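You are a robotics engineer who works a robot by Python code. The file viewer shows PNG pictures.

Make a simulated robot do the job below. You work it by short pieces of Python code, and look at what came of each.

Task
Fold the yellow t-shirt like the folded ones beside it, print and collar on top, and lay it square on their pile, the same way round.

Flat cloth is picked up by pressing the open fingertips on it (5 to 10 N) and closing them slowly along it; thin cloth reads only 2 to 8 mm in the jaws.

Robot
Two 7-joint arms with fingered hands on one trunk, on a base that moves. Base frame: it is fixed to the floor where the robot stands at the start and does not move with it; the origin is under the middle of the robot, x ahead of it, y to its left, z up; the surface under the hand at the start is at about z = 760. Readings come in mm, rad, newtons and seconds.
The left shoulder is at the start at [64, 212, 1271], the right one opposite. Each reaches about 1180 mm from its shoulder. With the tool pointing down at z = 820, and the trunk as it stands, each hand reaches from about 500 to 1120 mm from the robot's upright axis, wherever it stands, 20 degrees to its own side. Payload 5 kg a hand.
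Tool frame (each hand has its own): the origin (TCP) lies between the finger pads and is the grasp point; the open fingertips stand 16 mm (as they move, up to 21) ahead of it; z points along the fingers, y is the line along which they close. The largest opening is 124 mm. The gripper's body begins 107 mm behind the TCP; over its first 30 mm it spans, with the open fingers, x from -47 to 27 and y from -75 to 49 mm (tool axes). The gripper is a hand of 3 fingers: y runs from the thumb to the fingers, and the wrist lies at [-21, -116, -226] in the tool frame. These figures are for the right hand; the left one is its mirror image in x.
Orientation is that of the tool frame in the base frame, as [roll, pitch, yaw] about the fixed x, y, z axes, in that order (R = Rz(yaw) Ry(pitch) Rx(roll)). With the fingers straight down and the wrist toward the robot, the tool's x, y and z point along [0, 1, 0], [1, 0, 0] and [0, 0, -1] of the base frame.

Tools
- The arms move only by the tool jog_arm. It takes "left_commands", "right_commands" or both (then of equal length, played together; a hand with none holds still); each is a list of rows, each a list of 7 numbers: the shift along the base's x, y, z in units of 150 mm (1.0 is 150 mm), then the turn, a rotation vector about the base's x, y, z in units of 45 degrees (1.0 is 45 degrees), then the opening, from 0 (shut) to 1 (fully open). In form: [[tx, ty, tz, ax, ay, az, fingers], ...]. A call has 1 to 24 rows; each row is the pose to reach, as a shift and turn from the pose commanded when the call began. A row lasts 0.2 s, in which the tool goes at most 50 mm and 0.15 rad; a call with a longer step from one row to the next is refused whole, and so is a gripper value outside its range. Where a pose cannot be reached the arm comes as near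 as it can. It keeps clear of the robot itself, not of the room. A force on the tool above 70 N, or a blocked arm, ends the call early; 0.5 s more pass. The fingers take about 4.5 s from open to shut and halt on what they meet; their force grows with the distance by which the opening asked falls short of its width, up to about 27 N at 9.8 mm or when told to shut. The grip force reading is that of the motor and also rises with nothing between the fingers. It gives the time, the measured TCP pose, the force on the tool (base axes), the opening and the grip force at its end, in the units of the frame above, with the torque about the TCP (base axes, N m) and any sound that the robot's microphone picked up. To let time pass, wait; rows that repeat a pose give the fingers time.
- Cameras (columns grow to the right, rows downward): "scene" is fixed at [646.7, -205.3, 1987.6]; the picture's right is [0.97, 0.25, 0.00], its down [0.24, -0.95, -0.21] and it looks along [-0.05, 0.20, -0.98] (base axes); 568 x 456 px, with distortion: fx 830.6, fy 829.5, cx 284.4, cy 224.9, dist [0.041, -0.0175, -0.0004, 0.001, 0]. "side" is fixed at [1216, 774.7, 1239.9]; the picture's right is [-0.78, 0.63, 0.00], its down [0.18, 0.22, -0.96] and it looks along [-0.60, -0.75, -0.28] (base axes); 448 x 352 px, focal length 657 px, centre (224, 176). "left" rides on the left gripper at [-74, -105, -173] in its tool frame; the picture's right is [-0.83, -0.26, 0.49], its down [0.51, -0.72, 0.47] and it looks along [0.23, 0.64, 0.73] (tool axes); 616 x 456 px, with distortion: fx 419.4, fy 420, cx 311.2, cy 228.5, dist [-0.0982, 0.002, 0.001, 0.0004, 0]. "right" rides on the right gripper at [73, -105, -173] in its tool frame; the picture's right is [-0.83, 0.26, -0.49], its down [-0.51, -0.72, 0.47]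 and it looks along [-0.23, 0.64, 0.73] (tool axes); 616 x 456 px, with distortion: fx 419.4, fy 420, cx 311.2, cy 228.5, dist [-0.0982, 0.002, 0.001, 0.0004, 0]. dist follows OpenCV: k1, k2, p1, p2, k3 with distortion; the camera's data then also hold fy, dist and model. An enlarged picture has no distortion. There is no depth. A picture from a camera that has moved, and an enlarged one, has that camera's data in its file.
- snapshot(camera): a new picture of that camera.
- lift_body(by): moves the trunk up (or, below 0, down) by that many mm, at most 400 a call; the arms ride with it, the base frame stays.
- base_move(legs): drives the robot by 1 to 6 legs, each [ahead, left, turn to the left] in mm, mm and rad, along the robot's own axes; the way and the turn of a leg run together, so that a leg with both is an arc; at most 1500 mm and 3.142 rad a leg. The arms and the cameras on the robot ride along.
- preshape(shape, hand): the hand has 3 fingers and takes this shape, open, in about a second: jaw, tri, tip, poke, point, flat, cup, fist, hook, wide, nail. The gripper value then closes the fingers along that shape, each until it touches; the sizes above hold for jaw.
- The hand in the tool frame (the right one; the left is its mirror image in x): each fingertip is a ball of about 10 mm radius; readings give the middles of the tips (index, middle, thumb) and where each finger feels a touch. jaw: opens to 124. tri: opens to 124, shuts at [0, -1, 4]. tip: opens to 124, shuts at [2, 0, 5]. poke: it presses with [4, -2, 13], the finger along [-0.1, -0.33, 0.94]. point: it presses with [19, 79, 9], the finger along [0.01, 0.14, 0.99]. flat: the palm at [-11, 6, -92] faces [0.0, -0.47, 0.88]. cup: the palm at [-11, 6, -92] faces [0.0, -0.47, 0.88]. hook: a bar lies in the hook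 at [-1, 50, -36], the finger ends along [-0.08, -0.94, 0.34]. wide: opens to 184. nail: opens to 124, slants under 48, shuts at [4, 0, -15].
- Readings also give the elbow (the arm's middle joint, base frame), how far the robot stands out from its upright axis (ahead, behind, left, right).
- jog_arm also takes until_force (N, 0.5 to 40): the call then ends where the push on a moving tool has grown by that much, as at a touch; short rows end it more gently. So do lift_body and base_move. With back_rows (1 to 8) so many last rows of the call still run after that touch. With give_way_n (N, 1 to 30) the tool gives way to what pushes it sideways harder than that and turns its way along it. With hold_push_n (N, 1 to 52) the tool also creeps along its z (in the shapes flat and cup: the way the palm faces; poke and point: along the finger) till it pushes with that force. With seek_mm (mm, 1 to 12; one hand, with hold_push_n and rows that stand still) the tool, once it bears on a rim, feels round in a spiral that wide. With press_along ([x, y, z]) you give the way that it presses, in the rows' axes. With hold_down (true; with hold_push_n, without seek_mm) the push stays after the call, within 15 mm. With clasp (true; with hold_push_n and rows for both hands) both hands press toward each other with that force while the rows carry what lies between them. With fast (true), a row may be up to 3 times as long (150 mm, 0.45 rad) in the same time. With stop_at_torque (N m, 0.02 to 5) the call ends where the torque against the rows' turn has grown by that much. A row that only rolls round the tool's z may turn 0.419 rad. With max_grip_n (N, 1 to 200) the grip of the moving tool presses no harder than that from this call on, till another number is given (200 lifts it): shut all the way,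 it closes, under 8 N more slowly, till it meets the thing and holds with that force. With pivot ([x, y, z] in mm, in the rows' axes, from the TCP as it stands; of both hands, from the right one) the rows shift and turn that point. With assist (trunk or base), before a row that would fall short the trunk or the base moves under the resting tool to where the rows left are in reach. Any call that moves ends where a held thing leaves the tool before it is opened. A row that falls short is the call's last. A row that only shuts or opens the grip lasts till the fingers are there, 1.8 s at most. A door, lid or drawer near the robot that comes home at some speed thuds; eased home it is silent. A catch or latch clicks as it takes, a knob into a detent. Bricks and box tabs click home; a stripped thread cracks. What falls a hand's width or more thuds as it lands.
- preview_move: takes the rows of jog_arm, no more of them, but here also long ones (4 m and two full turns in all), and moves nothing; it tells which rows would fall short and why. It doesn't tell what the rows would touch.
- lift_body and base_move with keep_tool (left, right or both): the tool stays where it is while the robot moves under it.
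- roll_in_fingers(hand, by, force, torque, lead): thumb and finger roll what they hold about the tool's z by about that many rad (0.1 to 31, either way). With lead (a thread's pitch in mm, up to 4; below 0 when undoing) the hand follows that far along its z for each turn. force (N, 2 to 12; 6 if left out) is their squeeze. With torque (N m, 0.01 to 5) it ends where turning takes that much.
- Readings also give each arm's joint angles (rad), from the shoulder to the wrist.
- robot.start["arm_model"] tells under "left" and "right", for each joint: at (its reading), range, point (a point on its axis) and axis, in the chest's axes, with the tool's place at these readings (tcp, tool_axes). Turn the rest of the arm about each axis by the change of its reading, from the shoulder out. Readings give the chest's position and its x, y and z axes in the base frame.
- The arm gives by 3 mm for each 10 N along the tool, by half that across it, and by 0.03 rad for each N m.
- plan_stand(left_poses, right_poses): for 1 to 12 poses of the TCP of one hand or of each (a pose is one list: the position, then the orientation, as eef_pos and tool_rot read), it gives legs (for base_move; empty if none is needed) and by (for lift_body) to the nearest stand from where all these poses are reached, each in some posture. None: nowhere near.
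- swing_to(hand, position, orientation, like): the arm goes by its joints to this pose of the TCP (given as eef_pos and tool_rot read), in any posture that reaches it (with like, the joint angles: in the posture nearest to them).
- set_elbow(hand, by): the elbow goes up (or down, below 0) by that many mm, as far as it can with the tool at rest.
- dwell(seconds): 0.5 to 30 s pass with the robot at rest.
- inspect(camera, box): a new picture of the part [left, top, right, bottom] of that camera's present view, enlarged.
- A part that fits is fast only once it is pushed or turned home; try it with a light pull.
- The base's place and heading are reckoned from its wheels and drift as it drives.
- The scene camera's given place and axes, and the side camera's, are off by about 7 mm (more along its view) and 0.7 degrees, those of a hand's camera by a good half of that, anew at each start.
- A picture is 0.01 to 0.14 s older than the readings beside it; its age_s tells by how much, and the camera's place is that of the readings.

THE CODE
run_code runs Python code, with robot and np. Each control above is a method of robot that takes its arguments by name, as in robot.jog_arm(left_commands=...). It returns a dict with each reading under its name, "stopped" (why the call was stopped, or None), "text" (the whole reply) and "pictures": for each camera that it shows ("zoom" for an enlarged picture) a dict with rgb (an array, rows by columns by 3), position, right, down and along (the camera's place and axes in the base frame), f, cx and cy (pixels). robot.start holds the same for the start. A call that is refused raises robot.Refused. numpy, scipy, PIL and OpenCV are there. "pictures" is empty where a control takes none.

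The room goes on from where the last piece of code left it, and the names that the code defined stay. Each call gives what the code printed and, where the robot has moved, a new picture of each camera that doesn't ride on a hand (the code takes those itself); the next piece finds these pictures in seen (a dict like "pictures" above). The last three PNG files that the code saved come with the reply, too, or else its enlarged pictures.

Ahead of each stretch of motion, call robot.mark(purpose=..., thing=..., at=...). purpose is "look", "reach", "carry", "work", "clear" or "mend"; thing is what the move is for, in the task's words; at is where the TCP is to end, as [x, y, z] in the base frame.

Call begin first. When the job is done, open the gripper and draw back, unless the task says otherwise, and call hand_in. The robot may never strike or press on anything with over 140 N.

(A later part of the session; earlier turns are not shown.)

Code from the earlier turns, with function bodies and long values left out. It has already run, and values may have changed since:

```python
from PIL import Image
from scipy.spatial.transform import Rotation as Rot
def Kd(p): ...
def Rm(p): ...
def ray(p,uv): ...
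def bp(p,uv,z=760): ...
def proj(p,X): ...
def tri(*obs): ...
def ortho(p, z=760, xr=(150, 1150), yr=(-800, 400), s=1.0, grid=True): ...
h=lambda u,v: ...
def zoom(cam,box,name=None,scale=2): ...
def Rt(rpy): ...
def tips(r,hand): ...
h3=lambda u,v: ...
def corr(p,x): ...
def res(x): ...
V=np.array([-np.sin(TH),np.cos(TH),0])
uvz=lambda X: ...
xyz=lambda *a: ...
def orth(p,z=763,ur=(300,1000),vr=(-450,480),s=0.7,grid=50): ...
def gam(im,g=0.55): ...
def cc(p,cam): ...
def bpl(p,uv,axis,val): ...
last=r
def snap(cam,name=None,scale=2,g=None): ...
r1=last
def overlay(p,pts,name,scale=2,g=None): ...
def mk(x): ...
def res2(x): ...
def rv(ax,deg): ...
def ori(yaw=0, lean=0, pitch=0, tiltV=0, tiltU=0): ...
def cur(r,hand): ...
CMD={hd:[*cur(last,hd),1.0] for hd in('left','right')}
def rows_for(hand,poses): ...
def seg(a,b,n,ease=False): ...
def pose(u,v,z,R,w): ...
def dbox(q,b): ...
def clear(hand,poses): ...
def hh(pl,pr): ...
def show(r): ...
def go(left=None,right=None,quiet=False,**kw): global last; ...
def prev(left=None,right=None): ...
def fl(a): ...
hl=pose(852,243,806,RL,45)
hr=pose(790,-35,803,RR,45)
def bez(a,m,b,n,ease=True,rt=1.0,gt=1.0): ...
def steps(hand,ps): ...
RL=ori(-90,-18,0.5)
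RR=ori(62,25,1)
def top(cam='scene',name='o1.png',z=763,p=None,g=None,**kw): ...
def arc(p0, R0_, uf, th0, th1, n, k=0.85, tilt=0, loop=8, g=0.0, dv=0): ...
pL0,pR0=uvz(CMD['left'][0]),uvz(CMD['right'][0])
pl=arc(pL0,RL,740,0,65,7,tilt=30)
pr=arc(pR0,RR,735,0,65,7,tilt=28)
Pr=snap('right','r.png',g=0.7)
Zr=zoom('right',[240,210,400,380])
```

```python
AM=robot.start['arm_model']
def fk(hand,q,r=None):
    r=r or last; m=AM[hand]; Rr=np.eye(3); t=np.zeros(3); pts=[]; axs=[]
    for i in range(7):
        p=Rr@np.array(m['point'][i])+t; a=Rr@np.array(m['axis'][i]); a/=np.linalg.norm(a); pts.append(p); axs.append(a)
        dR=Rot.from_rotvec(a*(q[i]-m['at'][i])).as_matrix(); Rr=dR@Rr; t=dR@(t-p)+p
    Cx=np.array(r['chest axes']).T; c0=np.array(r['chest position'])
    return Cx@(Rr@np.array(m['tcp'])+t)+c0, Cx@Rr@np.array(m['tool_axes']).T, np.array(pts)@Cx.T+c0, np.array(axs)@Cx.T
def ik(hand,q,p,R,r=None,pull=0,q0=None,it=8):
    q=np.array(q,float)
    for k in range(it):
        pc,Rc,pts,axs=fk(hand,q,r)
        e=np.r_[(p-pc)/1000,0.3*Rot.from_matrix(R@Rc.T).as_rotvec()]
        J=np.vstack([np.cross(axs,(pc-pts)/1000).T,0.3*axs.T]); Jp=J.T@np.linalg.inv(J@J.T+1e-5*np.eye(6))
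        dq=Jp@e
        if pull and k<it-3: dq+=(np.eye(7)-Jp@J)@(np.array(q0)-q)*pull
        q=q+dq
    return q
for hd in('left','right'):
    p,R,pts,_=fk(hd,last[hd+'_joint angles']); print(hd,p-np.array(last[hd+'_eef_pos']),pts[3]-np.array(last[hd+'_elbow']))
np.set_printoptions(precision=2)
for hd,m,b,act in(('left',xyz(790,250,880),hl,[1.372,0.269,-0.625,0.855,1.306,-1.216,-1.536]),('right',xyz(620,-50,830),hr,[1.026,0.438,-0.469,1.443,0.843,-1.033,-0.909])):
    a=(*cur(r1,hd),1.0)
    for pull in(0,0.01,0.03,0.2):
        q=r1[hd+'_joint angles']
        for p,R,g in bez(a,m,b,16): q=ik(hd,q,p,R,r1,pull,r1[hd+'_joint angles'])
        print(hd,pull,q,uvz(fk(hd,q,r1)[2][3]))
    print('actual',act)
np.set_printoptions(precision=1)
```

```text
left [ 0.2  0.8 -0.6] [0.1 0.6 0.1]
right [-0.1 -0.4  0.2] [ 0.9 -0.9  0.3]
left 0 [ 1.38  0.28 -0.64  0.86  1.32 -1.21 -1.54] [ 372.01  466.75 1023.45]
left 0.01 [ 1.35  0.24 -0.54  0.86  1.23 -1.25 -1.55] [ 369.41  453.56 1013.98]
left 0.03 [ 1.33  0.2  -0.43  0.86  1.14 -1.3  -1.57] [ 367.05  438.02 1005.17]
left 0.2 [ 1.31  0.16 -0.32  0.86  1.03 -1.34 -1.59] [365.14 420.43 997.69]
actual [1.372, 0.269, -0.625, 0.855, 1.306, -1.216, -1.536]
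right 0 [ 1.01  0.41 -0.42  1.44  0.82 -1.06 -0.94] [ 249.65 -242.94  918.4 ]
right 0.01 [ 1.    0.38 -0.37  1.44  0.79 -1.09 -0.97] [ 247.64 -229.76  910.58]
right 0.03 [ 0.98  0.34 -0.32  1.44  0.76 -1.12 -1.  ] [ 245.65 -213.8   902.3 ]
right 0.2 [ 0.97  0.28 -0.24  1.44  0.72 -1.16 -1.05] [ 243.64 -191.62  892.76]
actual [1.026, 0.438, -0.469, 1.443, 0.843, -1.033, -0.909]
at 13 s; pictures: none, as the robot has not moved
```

```python
def elb(hand,ps,r=None,q=None):
    r=r or last; q=r[hand+'_joint angles'] if q is None else q; E=[];Q=[];W=[]
    for p,R,g in ps:
        q=ik(hand,q,p,R,r); f=fk(hand,q,r); E.append(uvz(f[2][3])); W.append(uvz(f[2][5])); Q.append(q)
    return np.array(E),np.array(Q),np.array(W)
RL=ori(-85); RR=ori(90)
hl=pose(450,236,797,RL,64); hr=pose(503,-18,800,RR,64)
pl=bez(CMD['left'],xyz(620,240,860),hl,14); pr=bez(CMD['right'],xyz(640,-18,840),hr,14)
for hd,ps,u0,v0,Rr in(('left',pl,450,236,RL),('right',pr,503,-18,RR)):
    ext=seg(ps[-1],pose(u0,v0,778,Rr,0),2)+seg(pose(u0,v0,778,Rr,0),pose(u0-125,v0,800,Rr,0),5)
    ext+=seg(ext[-1],pose(520,v0,830,rv(V,20)@Rr,0),6)
    E,Q,W=elb(hd,ps+ext)
    np.set_printoptions(precision=2)
    for i in(6,13,15,20,26): print(hd,i,E[i],Q[i])
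    np.set_printoptions(precision=1)
    print(clear(hd,ps+ext),steps(hd,ps))
```

```text
left 6 [241.92 588.45 945.3 ] [ 1.04  0.55 -0.62  1.7   1.2  -1.33 -0.95]
left 13 [140.36 641.47 921.03] [ 0.79  0.68 -0.61  2.04  1.2  -1.35 -0.68]
left 15 [134.33 639.46 916.66] [ 0.77  0.67 -0.62  2.01  1.18 -1.33 -0.7 ]
left 20 [ 58.78 685.46 930.78] [ 0.58  0.8  -0.6   2.32  1.1  -1.29 -0.55]
left 26 [242.2  585.06 943.15] [ 1.04  0.54 -0.65  1.66  1.45 -1.62 -0.63]
{'table': 36} (np.float64(34.8), 0.037)
right 6 [ 197.77 -312.44  924.9 ] [ 0.92  0.58 -0.47  1.75  1.06 -1.28 -0.89]
right 13 [ 150.38 -349.34  926.09] [ 0.81  0.67 -0.48  1.87  1.32 -1.48 -0.94]
right 15 [ 144.59 -346.22  920.71] [ 0.79  0.66 -0.49  1.84  1.31 -1.45 -0.97]
right 20 [  55.88 -398.58  935.45] [ 0.56  0.8  -0.41  2.17  1.3  -1.39 -0.83]
right 26 [ 223.24 -315.34  944.79] [ 1.    0.59 -0.54  1.62  1.51 -1.72 -0.8 ]
{'shelf': 48, 'table': 36, 'brk': 56} (np.float64(25.7), 0.063)
at 13 s; pictures: none, as the robot has not moved
```

```python
def null_to(hand,q,dz,r=None):
    r=r or last; q=np.array(q,float); p,R,pts,axs=fk(hand,q,r); z0=pts[3][2]
    for k in range(400):
        pc,Rc,pts,axs=fk(hand,q,r)
        if (pts[3][2]-z0-dz)*np.sign(dz)>=0: break
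        J=np.vstack([np.cross(axs,(pc-pts)/1000).T,0.3*axs.T]); n=np.linalg.svd(J)[2][-1]
        d=fk(hand,q+1e-3*n,r)[2][3][2]-pts[3][2]
        if abs(d)<2e-3: break
        q=ik(hand,q+0.01*n*np.sign(d*dz),p,R,r,it=3)
    return q
def shifted(r,du,dv,dz=0):
    s=dict(r); s['chest position']=np.array(r['chest position'])+xyz(du,dv,dz); return s
np.set_printoptions(precision=2)
for du,dv,dz in((0,0,-20),(0,0,-35),(0,0,-45),(0,130,0),(-50,130,0),(-50,130,-25)):
    rr=shifted(last,du,dv); q=last['right_joint angles']
    if dz: q=null_to('right',q,dz,rr)
    a=(CMD['right'][0]+xyz(du,dv,0),CMD['right'][1],0)
    ps=bez(a,xyz(640,-18,840),hr,14); u0,v0,Rr=503,-18,RR
    ext=seg(ps[-1],pose(u0,v0,778,Rr,0),2)+seg(pose(u0,v0,778,Rr,0),pose(u0-125,v0,800,Rr,0),5); ext+=seg(ext[-1],pose(500,v0,810,rv(V,20)@Rr,0),6)
    E,Q,W=elb('right',ps+ext,rr,q); print(du,dv,dz,uvz(fk('right',q,rr)[2][3]))
    for i in(15,20,26): print('   ',i,E[i].round(),Q[i])
np.set_printoptions(precision=1)
```

```text
0 0 -20 [ 237.31 -212.25  896.65]
    15 [ 133. -305.  886.] [ 0.73  0.55 -0.35  1.84  1.22 -1.58 -1.01]
    20 [  37. -347.  888.] [ 0.49  0.65 -0.27  2.17  1.23 -1.56 -0.88]
    26 [ 195. -285.  906.] [ 0.89  0.51 -0.4   1.66  1.4  -1.81 -0.83]
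0 0 -35 [ 232.61 -178.01  881.85]
    15 [ 125. -261.  860.] [ 0.69  0.44 -0.24  1.84  1.13 -1.69 -1.06]
    20 [  24. -292.  851.] [ 0.45  0.51 -0.16  2.17  1.15 -1.7  -0.94]
    26 [ 190. -245.  881.] [ 0.85  0.41 -0.28  1.66  1.29 -1.93 -0.85]
0 0 -45 [ 229.9  -145.68  872.19]
    15 [ 121. -218.  840.] [ 0.67  0.34 -0.14  1.84  1.04 -1.79 -1.11]
    20 [  18. -238.  826.] [ 0.44  0.37 -0.07  2.17  1.08 -1.83 -1.01]
    26 [ 187. -204.  863.] [ 0.82  0.31 -0.17  1.66  1.18 -2.03 -0.89]
0 130 0 [ 244.34 -116.79  917.32]
    15 [ 108. -279.  963.] [ 0.73  0.83 -0.38  1.76  1.47 -1.45 -1.16]
    20 [   5. -336. 1008.] [ 0.4   1.01 -0.22  2.08  1.53 -1.33 -1.08]
    26 [ 174. -257.  975.] [ 0.92  0.77 -0.48  1.57  1.61 -1.73 -0.99]
-50 130 0 [ 194.34 -116.79  917.32]
    15 [ 101. -255.  959.] [ 0.84  0.76 -0.41  1.63  1.45 -1.5  -1.21]
    20 [  -3. -315.  986.] [ 0.55  0.94 -0.28  1.97  1.51 -1.4  -1.09]
    26 [ 166. -230.  978.] [ 1.03  0.7  -0.51  1.42  1.57 -1.77 -1.05]
-50 130 -25 [185.84 -73.01 892.15]
    15 [  97. -211.  918.] [ 0.79  0.63 -0.24  1.63  1.32 -1.64 -1.23]
    20 [ -13. -255.  919.] [ 0.5   0.74 -0.09  1.97  1.39 -1.61 -1.12]
    26 [ 164. -195.  945.] [ 0.97  0.6  -0.34  1.42  1.44 -1.89 -1.05]
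at 13 s; pictures: none, as the robot has not moved
```

```python
robot.mark(purpose='mend',thing='yellow t-shirt: grip anew at the near side',at=fl(hr[0]))
last=robot.set_elbow(hand='right',by=-40); show(last)
for hd in('left','right'): CMD[hd]=[*cur(last,hd),0.0]
pl=bez(CMD['left'],xyz(620,240,850),hl,14); pr=bez(CMD['right'],xyz(640,-18,835),hr,14)
E,Q,W=elb('right',pr); print(E[-1],Q[-1])
if E[:,1].min()>-265:
    go(pl,pr)
    Pl=snap('left','l.png'); Pr=snap('right','r.png',g=0.8)
```

```text
t 14.2 stopped: None
left [837.  242.8 816.1] err [-0.1 -0.   0.7] 0.0 F [ 0.2 -0.   0.2] w 0.0 gf 0.2 elbow [346.2 491.3 997. ]
   tips [[-8.5, 7.1, 5.2], [16.5, 5.8, 4.3], [1.8, -10.5, 2.6]] q [1.297, 0.326, -0.639, 1.07, 1.21, -1.161, -1.435]
right [790.7 -18.3 804. ] err [-0.3 -0.5  0.9] 0.2 F [-0.1  0.4  0.2] w 0.0 gf 3.2 elbow [ 230.9 -163.7  876.8]
   tips [[9.1, 8.1, 4.9], [-16.4, 3.9, 3.8], [-0.3, -6.5, 2.7]] q [0.925, 0.223, -0.215, 1.491, 0.602, -1.124, -1.066]
[ 131.2 -244.4  854.1] [ 0.7  0.4 -0.2  1.9  1.1 -1.8 -1. ]
t 17.6 stopped: None
left [450.1 236.  796.9] err [ 0.1 -0.  -0.1] 0.4 F [0.3 0.1 0. ] w 61.0 gf 0.0 elbow [140.6 641.7 921. ]
   tips [[-8.8, 41.6, 4.7], [15.6, 40.1, 5.0], [-0.8, -42.8, 2.9]] q [0.789, 0.675, -0.616, 2.035, 1.196, -1.353, -0.682]
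right [502.8 -17.2 799.6] err [-0.2  0.8 -0.4] 0.2 F [-0.2 -0.1  0.3] w 58.8 gf 0.1 elbow [ 131.  -254.2  859.1]
   tips [[9.0, 40.8, 5.0], [-15.6, 39.9, 4.5], [-0.2, -41.9, 4.7]] q [0.705, 0.422, -0.209, 1.869, 1.126, -1.738, -1.03]
   left joints allow a turn about the tool's z of : [3.142, -2.967]
   right joints allow a turn about the tool's z of : [3.316, -2.618]
at 18 s; pictures: scene, side, l.png, r.png
```

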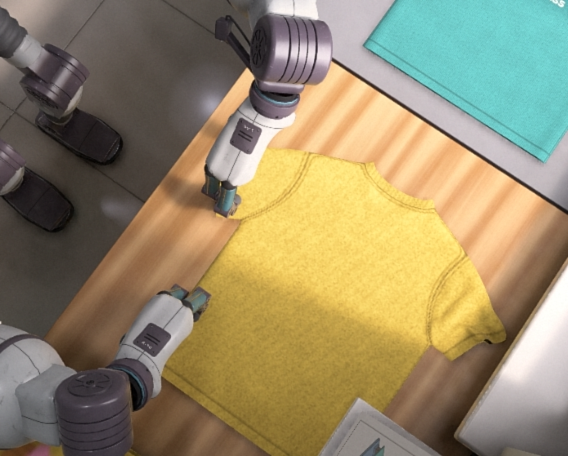

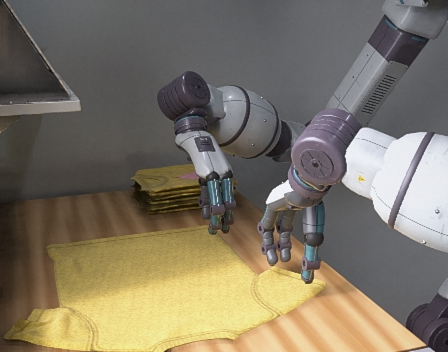

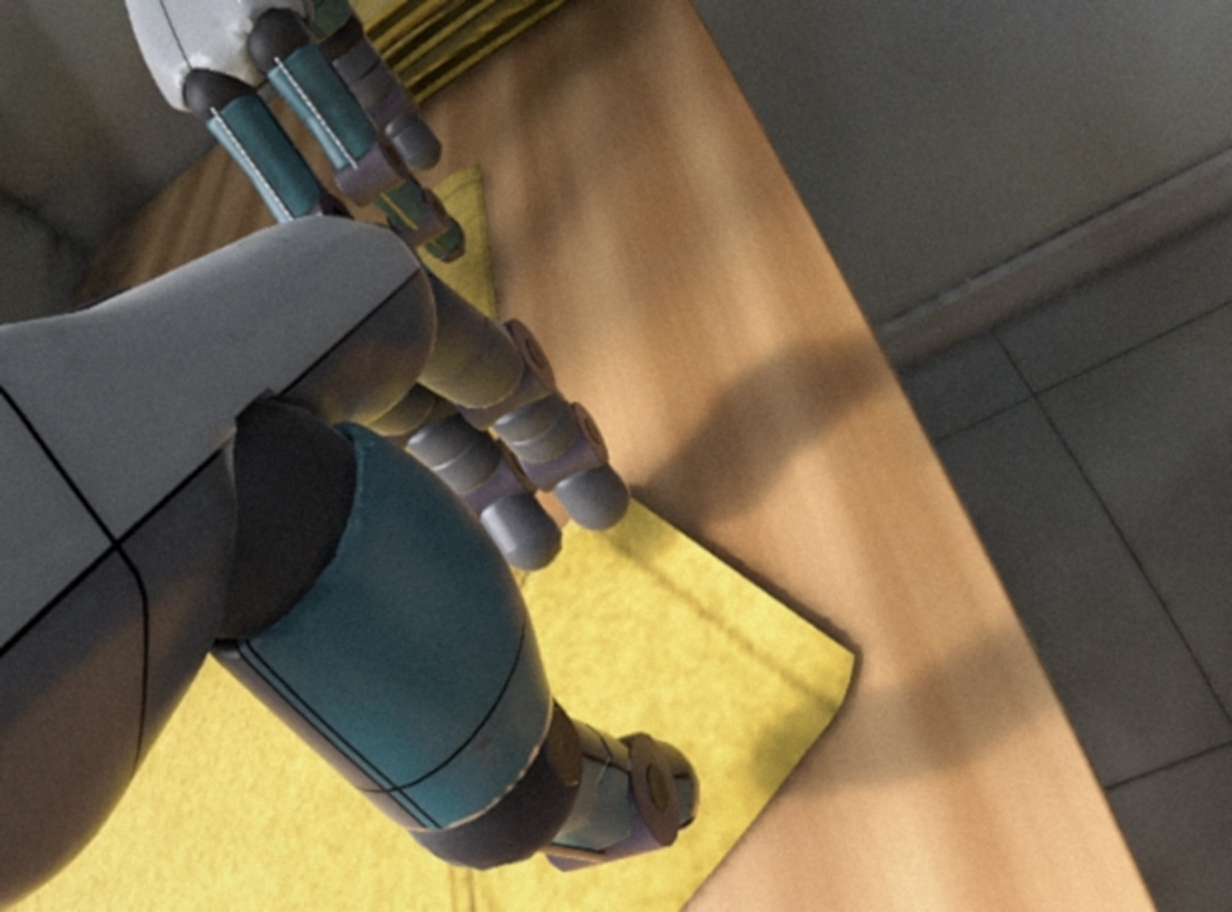

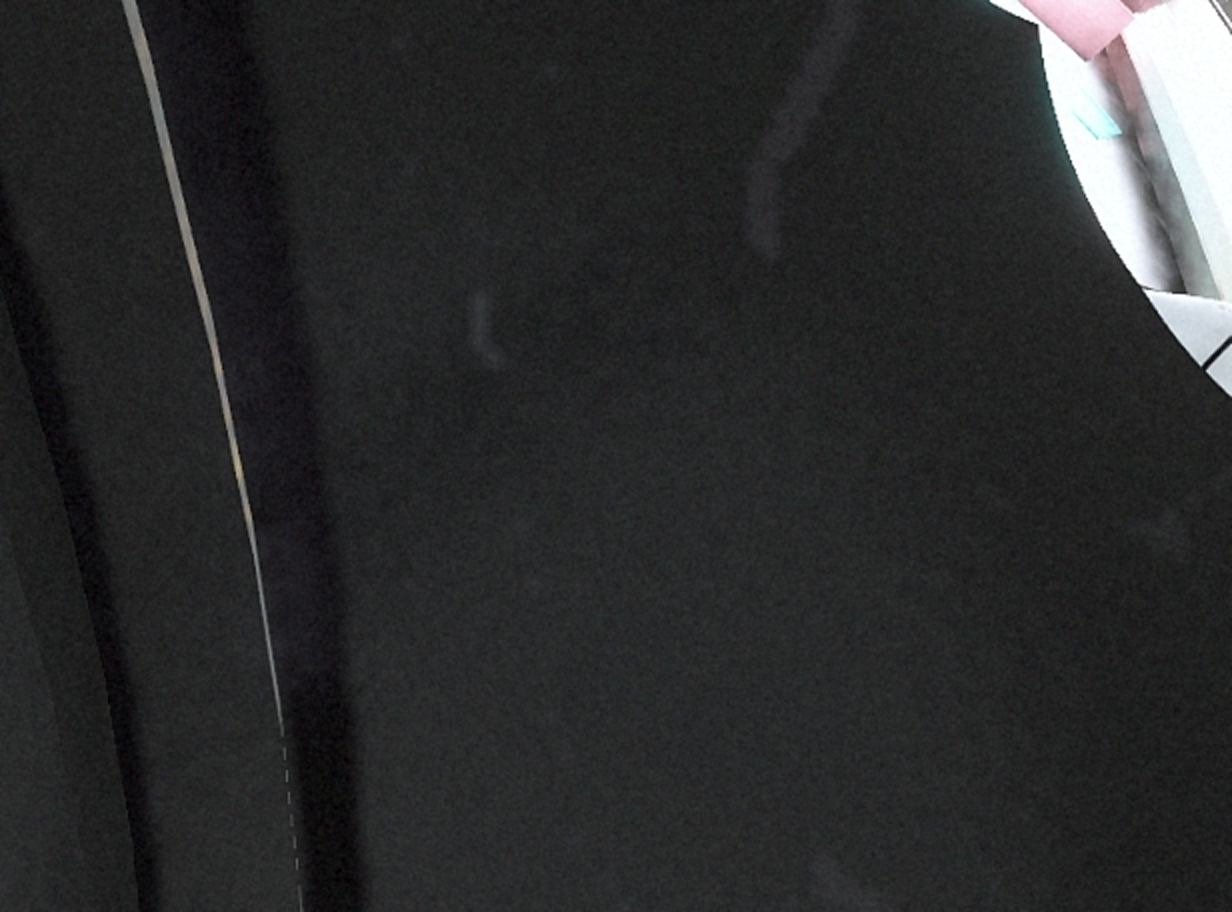

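```python
T=tips(last,'left'); print(uvz(T)); Td=T.copy(); Td[:,2]=762
RR=ori(68); Tr=xyz(511,-18,0)+np.array(last['right_fingertips'])@RR.T; Tr[:,2]=762; print(uvz(Tr))
overlay(cc(Pl,'left'),np.vstack([T,Td,Tr]),'a1.png')
Zz=zoom('side',[170,190,340,320]); overlay(cc(Zz,'side'),np.vstack([T,Td,Tr,tips(last,'right')]),'a2.png',scale=2.5)
print(last['left_wrist_torque'],last['right_wrist_torque'])
```

```text
[[444.7 193.8 792.1]
 [468.9 197.3 791.9]
 [445.8 278.6 794.1]]
[[517.9  23.2 762. ]
 [540.4  13.2 762. ]
 [495.5 -56.9 762. ]]
[0.01, 0.05, -0.01] [-0.01, -0.02, -0.01]
at 18 s; pictures: a1.png, a2.png
```

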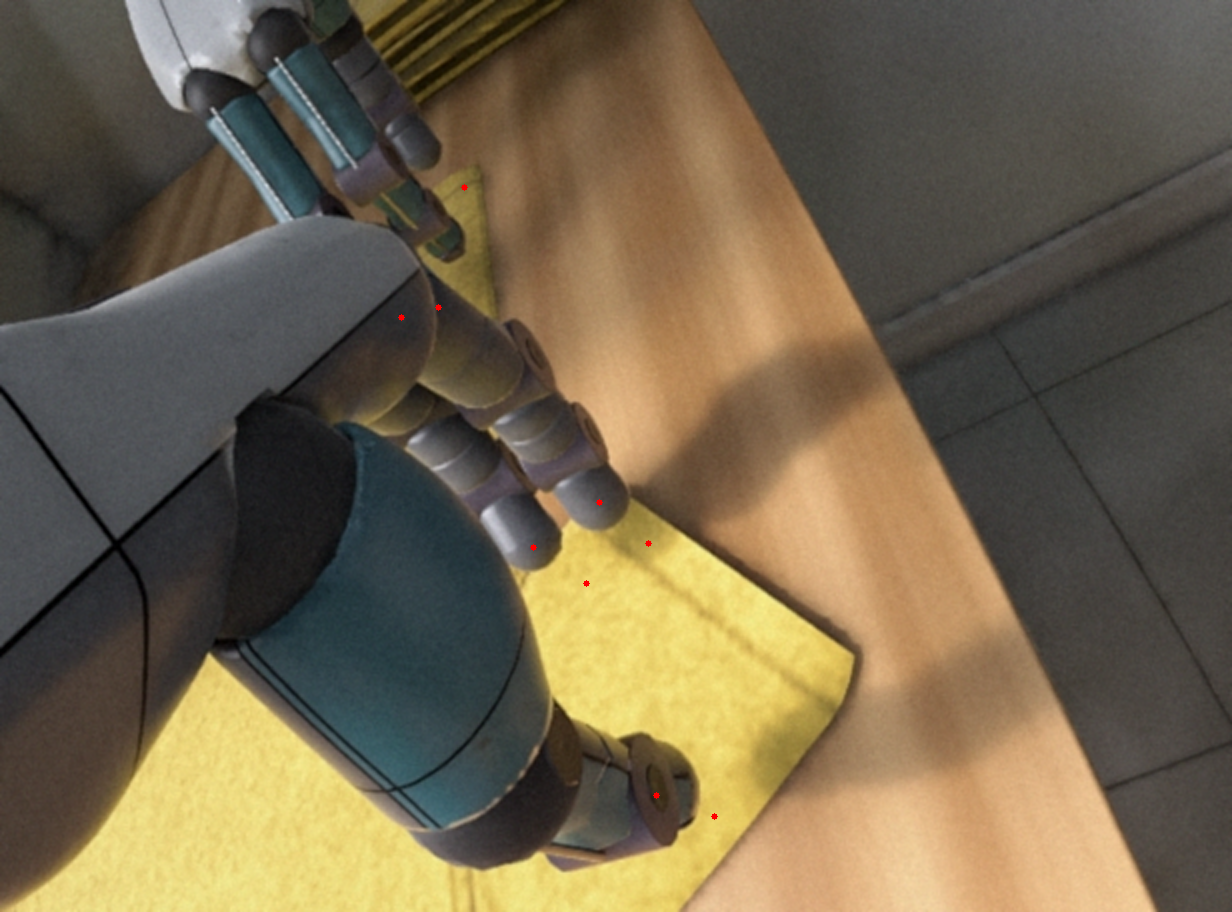

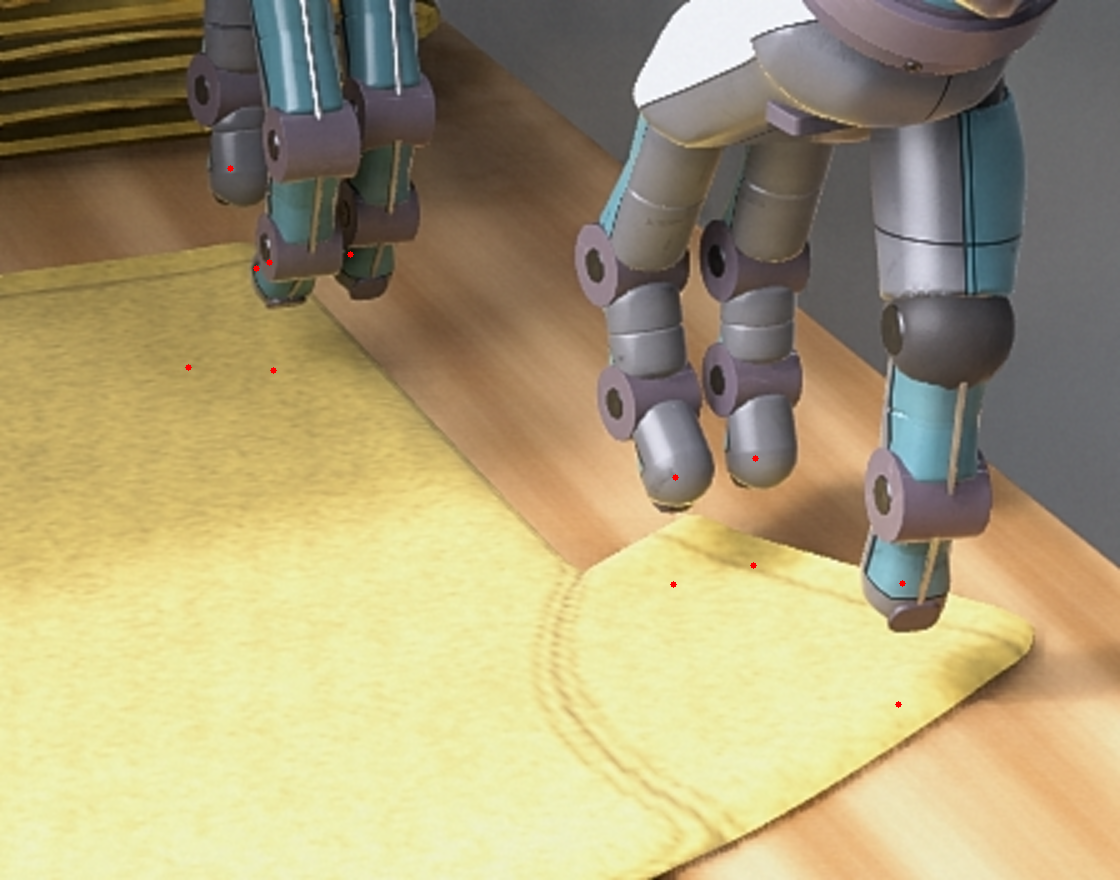

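```python
TQ0={hd:(np.array(last[hd+'_wrist_force']),np.array(last[hd+'_wrist_torque'])) for hd in('left','right')}
def cop(r=None):
    r=r or last
    for hd in('left','right'):
        R=cur(r,hd)[1]; F=R.T@(np.array(r[hd+'_wrist_force'])-TQ0[hd][0]); M=R.T@(np.array(r[hd+'_wrist_torque'])-TQ0[hd][1])*1000
        if abs(F[2])>1:
            z=16; print(hd,'F tool',F,'centre of push x,y',round((z*F[0]-M[1])/F[2],1),round((M[0]+z*F[1])/F[2],1))
robot.mark(purpose='reach',thing='yellow t-shirt: near sleeve and near hem corner',at=fl(xyz(511,-18,779)))
gl=pose(451,236,781,RL,62); gr=pose(510,-18,785,RR,62)
pl=seg(CMD['left'],gl,4); pr=seg(CMD['right'],gr,4)
go(pl,pr,quiet=True)
go([gl]*6,[gr]*6,hold_push_n=8); cop()
Pl=snap('left','l.png'); Pr=snap('right','r.png',g=0.8)
```

```text
t 20.2 stopped: None
left [450.5 235.6 774.7] err [0. 0. 0.] 0.4 F [-0.6 -0.   8.4] w 62.0 gf 0.1 elbow [132.1 638.8 916. ]
   tips [[-8.5, 39.8, 5.2], [14.6, 41.2, 4.3], [0.0, -41.8, 2.8]] q [0.764, 0.67, -0.625, 2.004, 1.18, -1.316, -0.709]
right [509.4 -17.  778.4] err [0. 0. 0.] 0.4 F [ 1.3 -0.5  8.4] w 62.2 gf 0.0 elbow [  88.2 -238.4  839. ]
   tips [[8.8, 40.0, 4.5], [-15.6, 39.9, 4.5], [-0.6, -42.1, 4.3]] q [0.6, 0.382, -0.15, 1.936, 0.937, -1.578, -0.778]
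   left_mean force : [-0.04, 0.11, 4.58]
   right_mean force : [0.3, -0.31, 4.52]
   left joints allow a turn about the tool's z of : [3.142, -3.142]
   right joints allow a turn about the tool's z of : [2.967, -2.967]
left F tool [-0.9  0.1 -8.4] centre of push x,y 3.1 15.5
right F tool [-1.6  0.2 -8.1] centre of push x,y -5.0 27.9
at 20 s; pictures: scene, side, l.png, r.png
```

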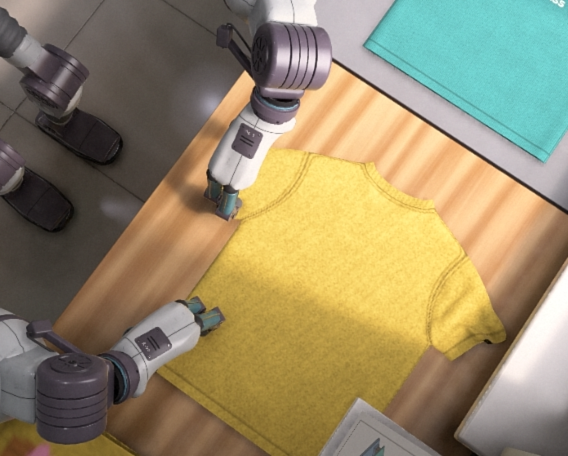

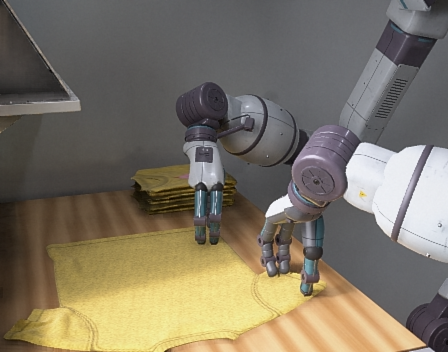

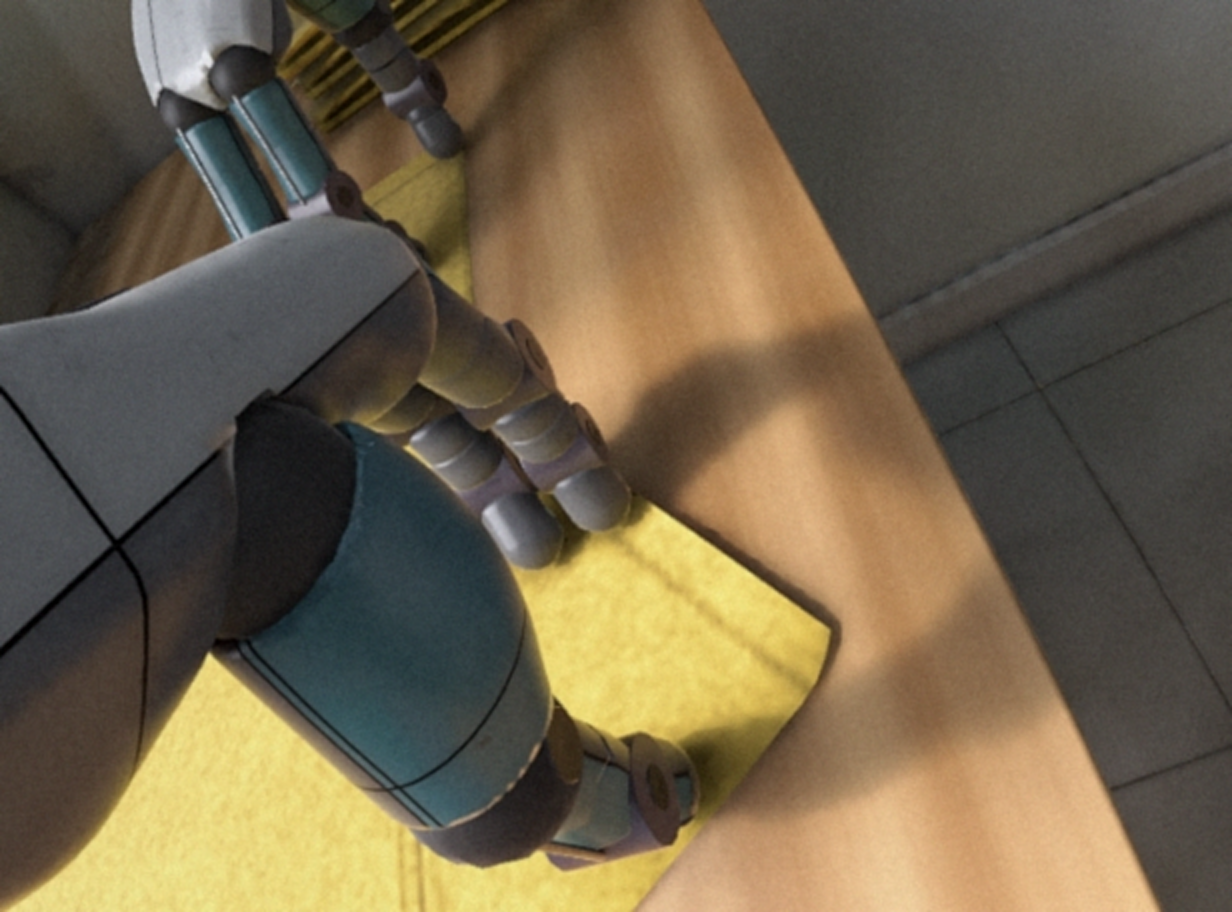

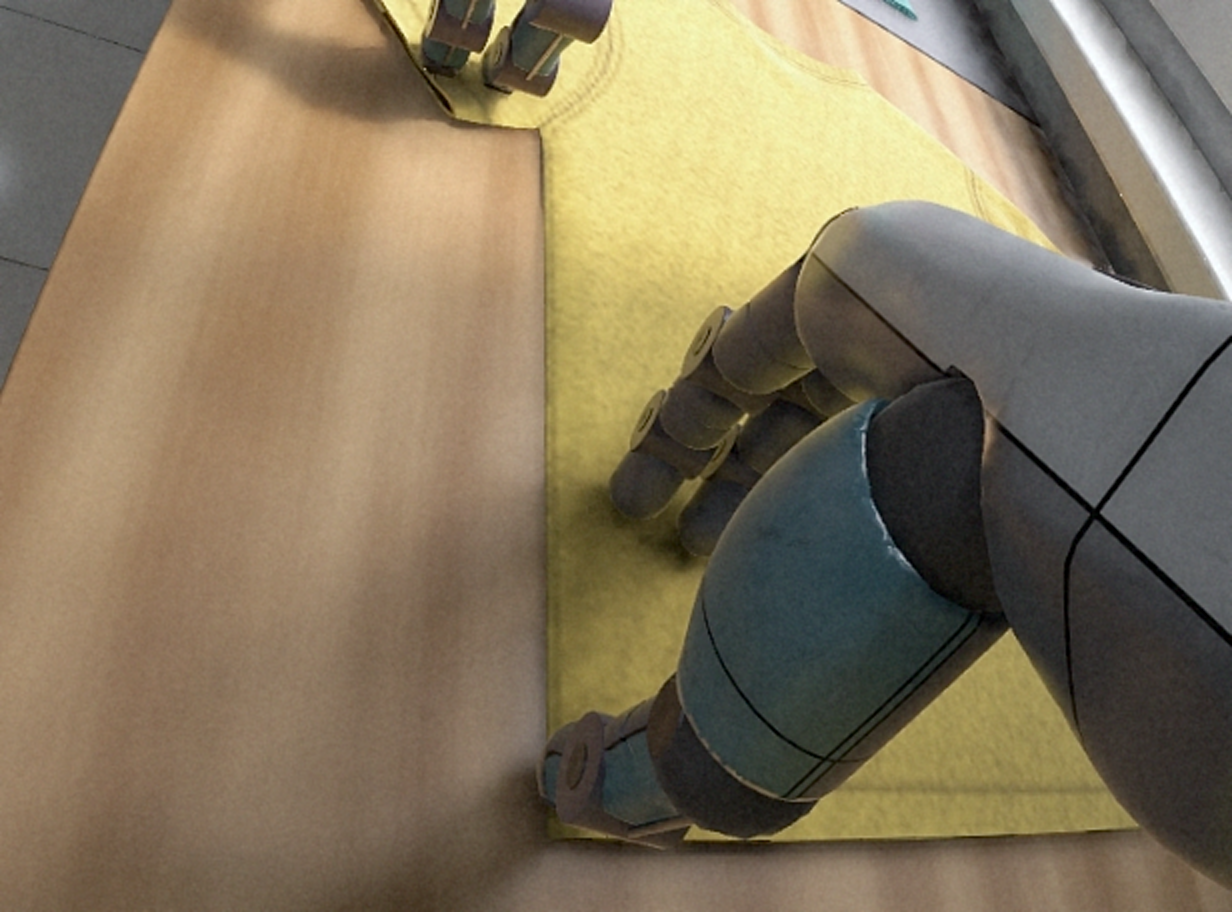

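```python
robot.mark(purpose='work',thing='yellow t-shirt: pinch up the near side',at=fl(xyz(520,8,778)))
def pitched(hand,deg): return CMD[hand][1]@rv([1,0,0],-deg)
RL=pitched('left',0.4); RR=pitched('right',0.8)
def closing(hand,R,w0,w1,n,slide=0):
    p=CMD[hand][0]; y=R[:,1].copy(); y[2]=0; y/=np.linalg.norm(y)
    return [(p+y*slide*(w0-w1)/2*i/n,R,(w0+(w1-w0)*i/n)/124) for i in range(1,n+1)]
pl=closing('left',RL,62,32,9); pr=closing('right',RR,62,32,9,1)
go(pl,pr,hold_push_n=8); cop()
Pl=snap('left','l.png'); Pr=snap('right','r.png',g=0.8); Zz=zoom('side',[180,200,340,320],'z1.png')
```

```text
t 22.6 stopped: None
left [451.2 235.3 772.9] err [0. 0. 0.] 0.4 F [ 0.5 -1.4  3.9] w 27.6 gf 6.5 elbow [131.2 638.5 915.1]
   tips [[-7.5, 18.0, 2.5], [14.5, 23.8, 2.7], [-1.4, -9.2, 0.2]] q [0.763, 0.67, -0.621, 1.998, 1.189, -1.311, -0.716]
right [514.9  -2.7 776.8] err [0. 0. 0.] 0.1 F [0.4 1.2 4.5] w 30.4 gf 4.8 elbow [  93.8 -229.8  836.8]
   tips [[8.2, 19.6, 3.4], [-15.8, 23.0, 2.9], [1.3, -17.4, 1.4]] q [0.613, 0.365, -0.168, 1.927, 0.925, -1.567, -0.768]
   left joints allow a turn about the tool's z of : [3.142, -3.142]
   right joints allow a turn about the tool's z of : [2.967, -2.967]
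left F tool [ 0.1  1.6 -3.9] centre of push x,y 7.0 23.5
right F tool [-0.1  1.5 -4.2] centre of push x,y -1.6 21.4
at 23 s; pictures: scene, side, l.png, r.png, z1.png
```

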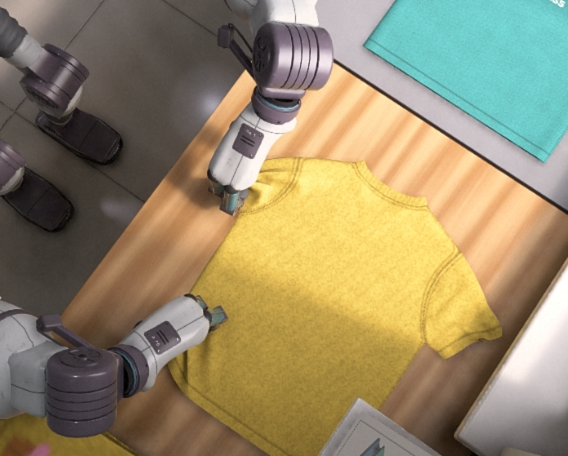

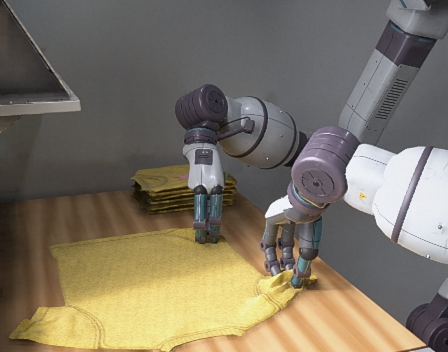

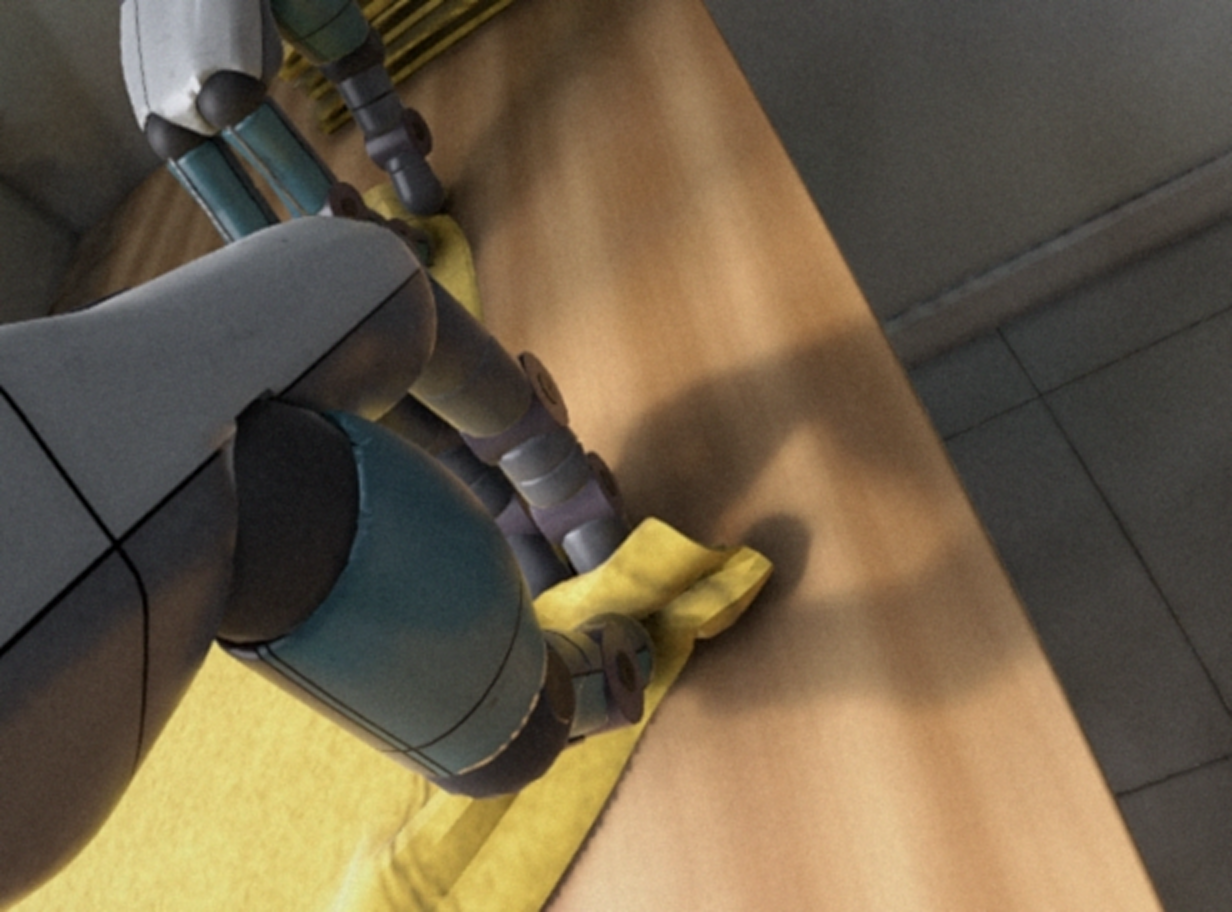

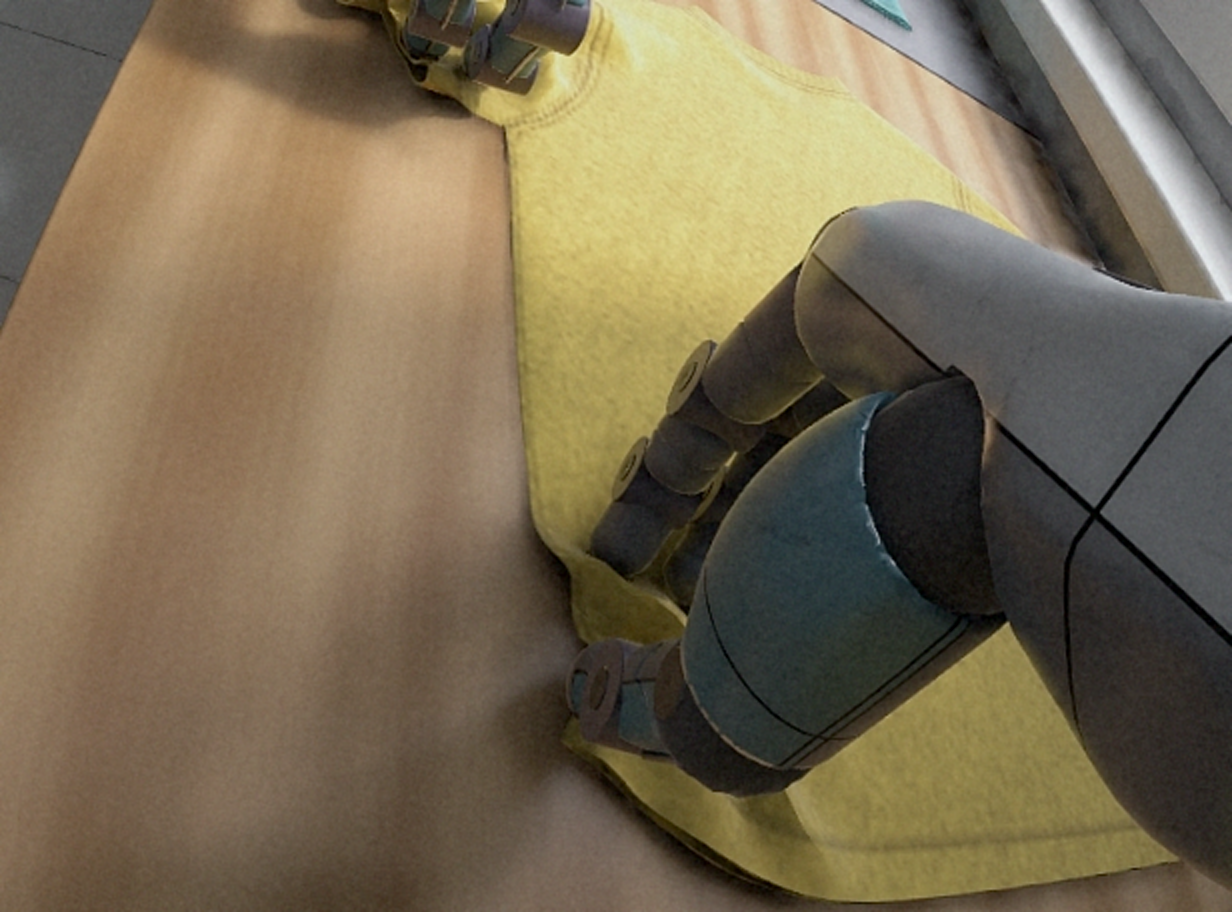

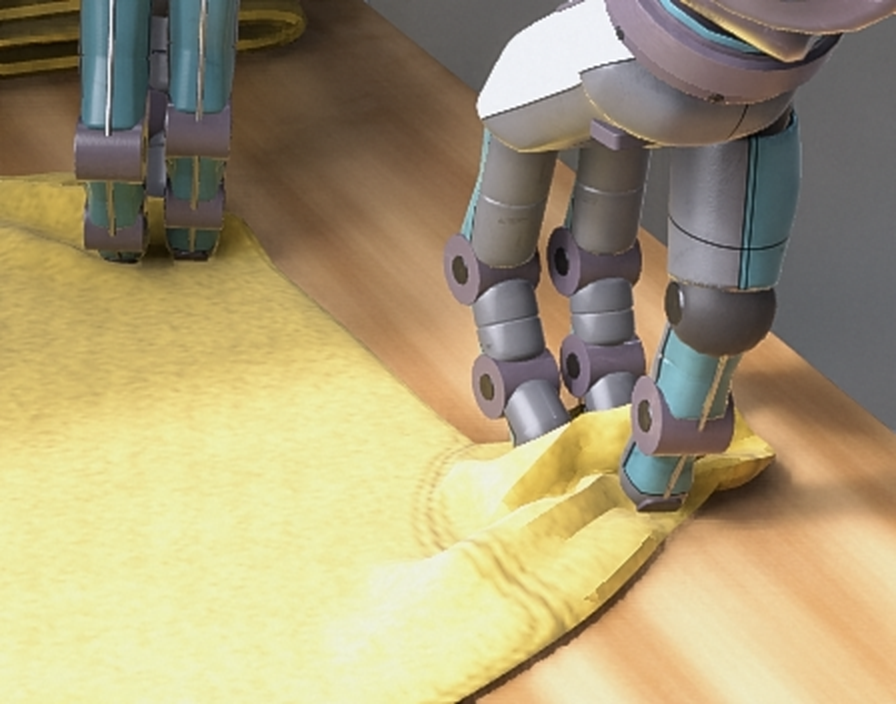

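```python
pl=closing('left',RL,30,0,7); pr=closing('right',RR,30,0,7,0.5)
pl+=[pl[-1]]*2; pr+=[pr[-1]]*2
go(pl,pr,hold_push_n=7); cop()
Pl=snap('left','l.png'); Pr=snap('right','r.png',g=0.8); Zz=zoom('side',[180,200,340,320],'z1.png')
```

```text
t 25.4 stopped: None
left [450.9 235.6 773.6] err [0. 0. 0.] 0.4 F [0.6 1.  9.1] w 9.6 gf 27.0 elbow [131.2 638.5 915.1]
   tips [[-9.3, 14.2, 4.5], [15.3, 11.8, 3.6], [-1.6, -6.1, 1.4]] q [0.763, 0.67, -0.621, 1.998, 1.19, -1.311, -0.716]
right [518.1   3.5 776.9] err [0. 0. 0.] 0.0 F [ 1.3 -0.2  7.5] w 8.8 gf 27.1 elbow [  98.1 -226.4  836.8]
   tips [[8.7, 11.4, 3.7], [-15.8, 12.1, 3.2], [2.9, -8.8, 2.1]] q [0.62, 0.358, -0.178, 1.918, 0.918, -1.564, -0.763]
   left_mean force : [1.2, -0.61, 8.39]
   right_mean force : [0.49, -0.07, 8.0]
   left joints allow a turn about the tool's z of : [3.142, -3.142]
   right joints allow a turn about the tool's z of : [2.967, -2.967]
left F tool [ 0.4 -0.7 -9.1] centre of push x,y -12.3 14.2
right F tool [-1.5  0.6 -7.2] centre of push x,y 5.5 7.8
at 25 s; pictures: scene, side, l.png, r.png, z1.png
```

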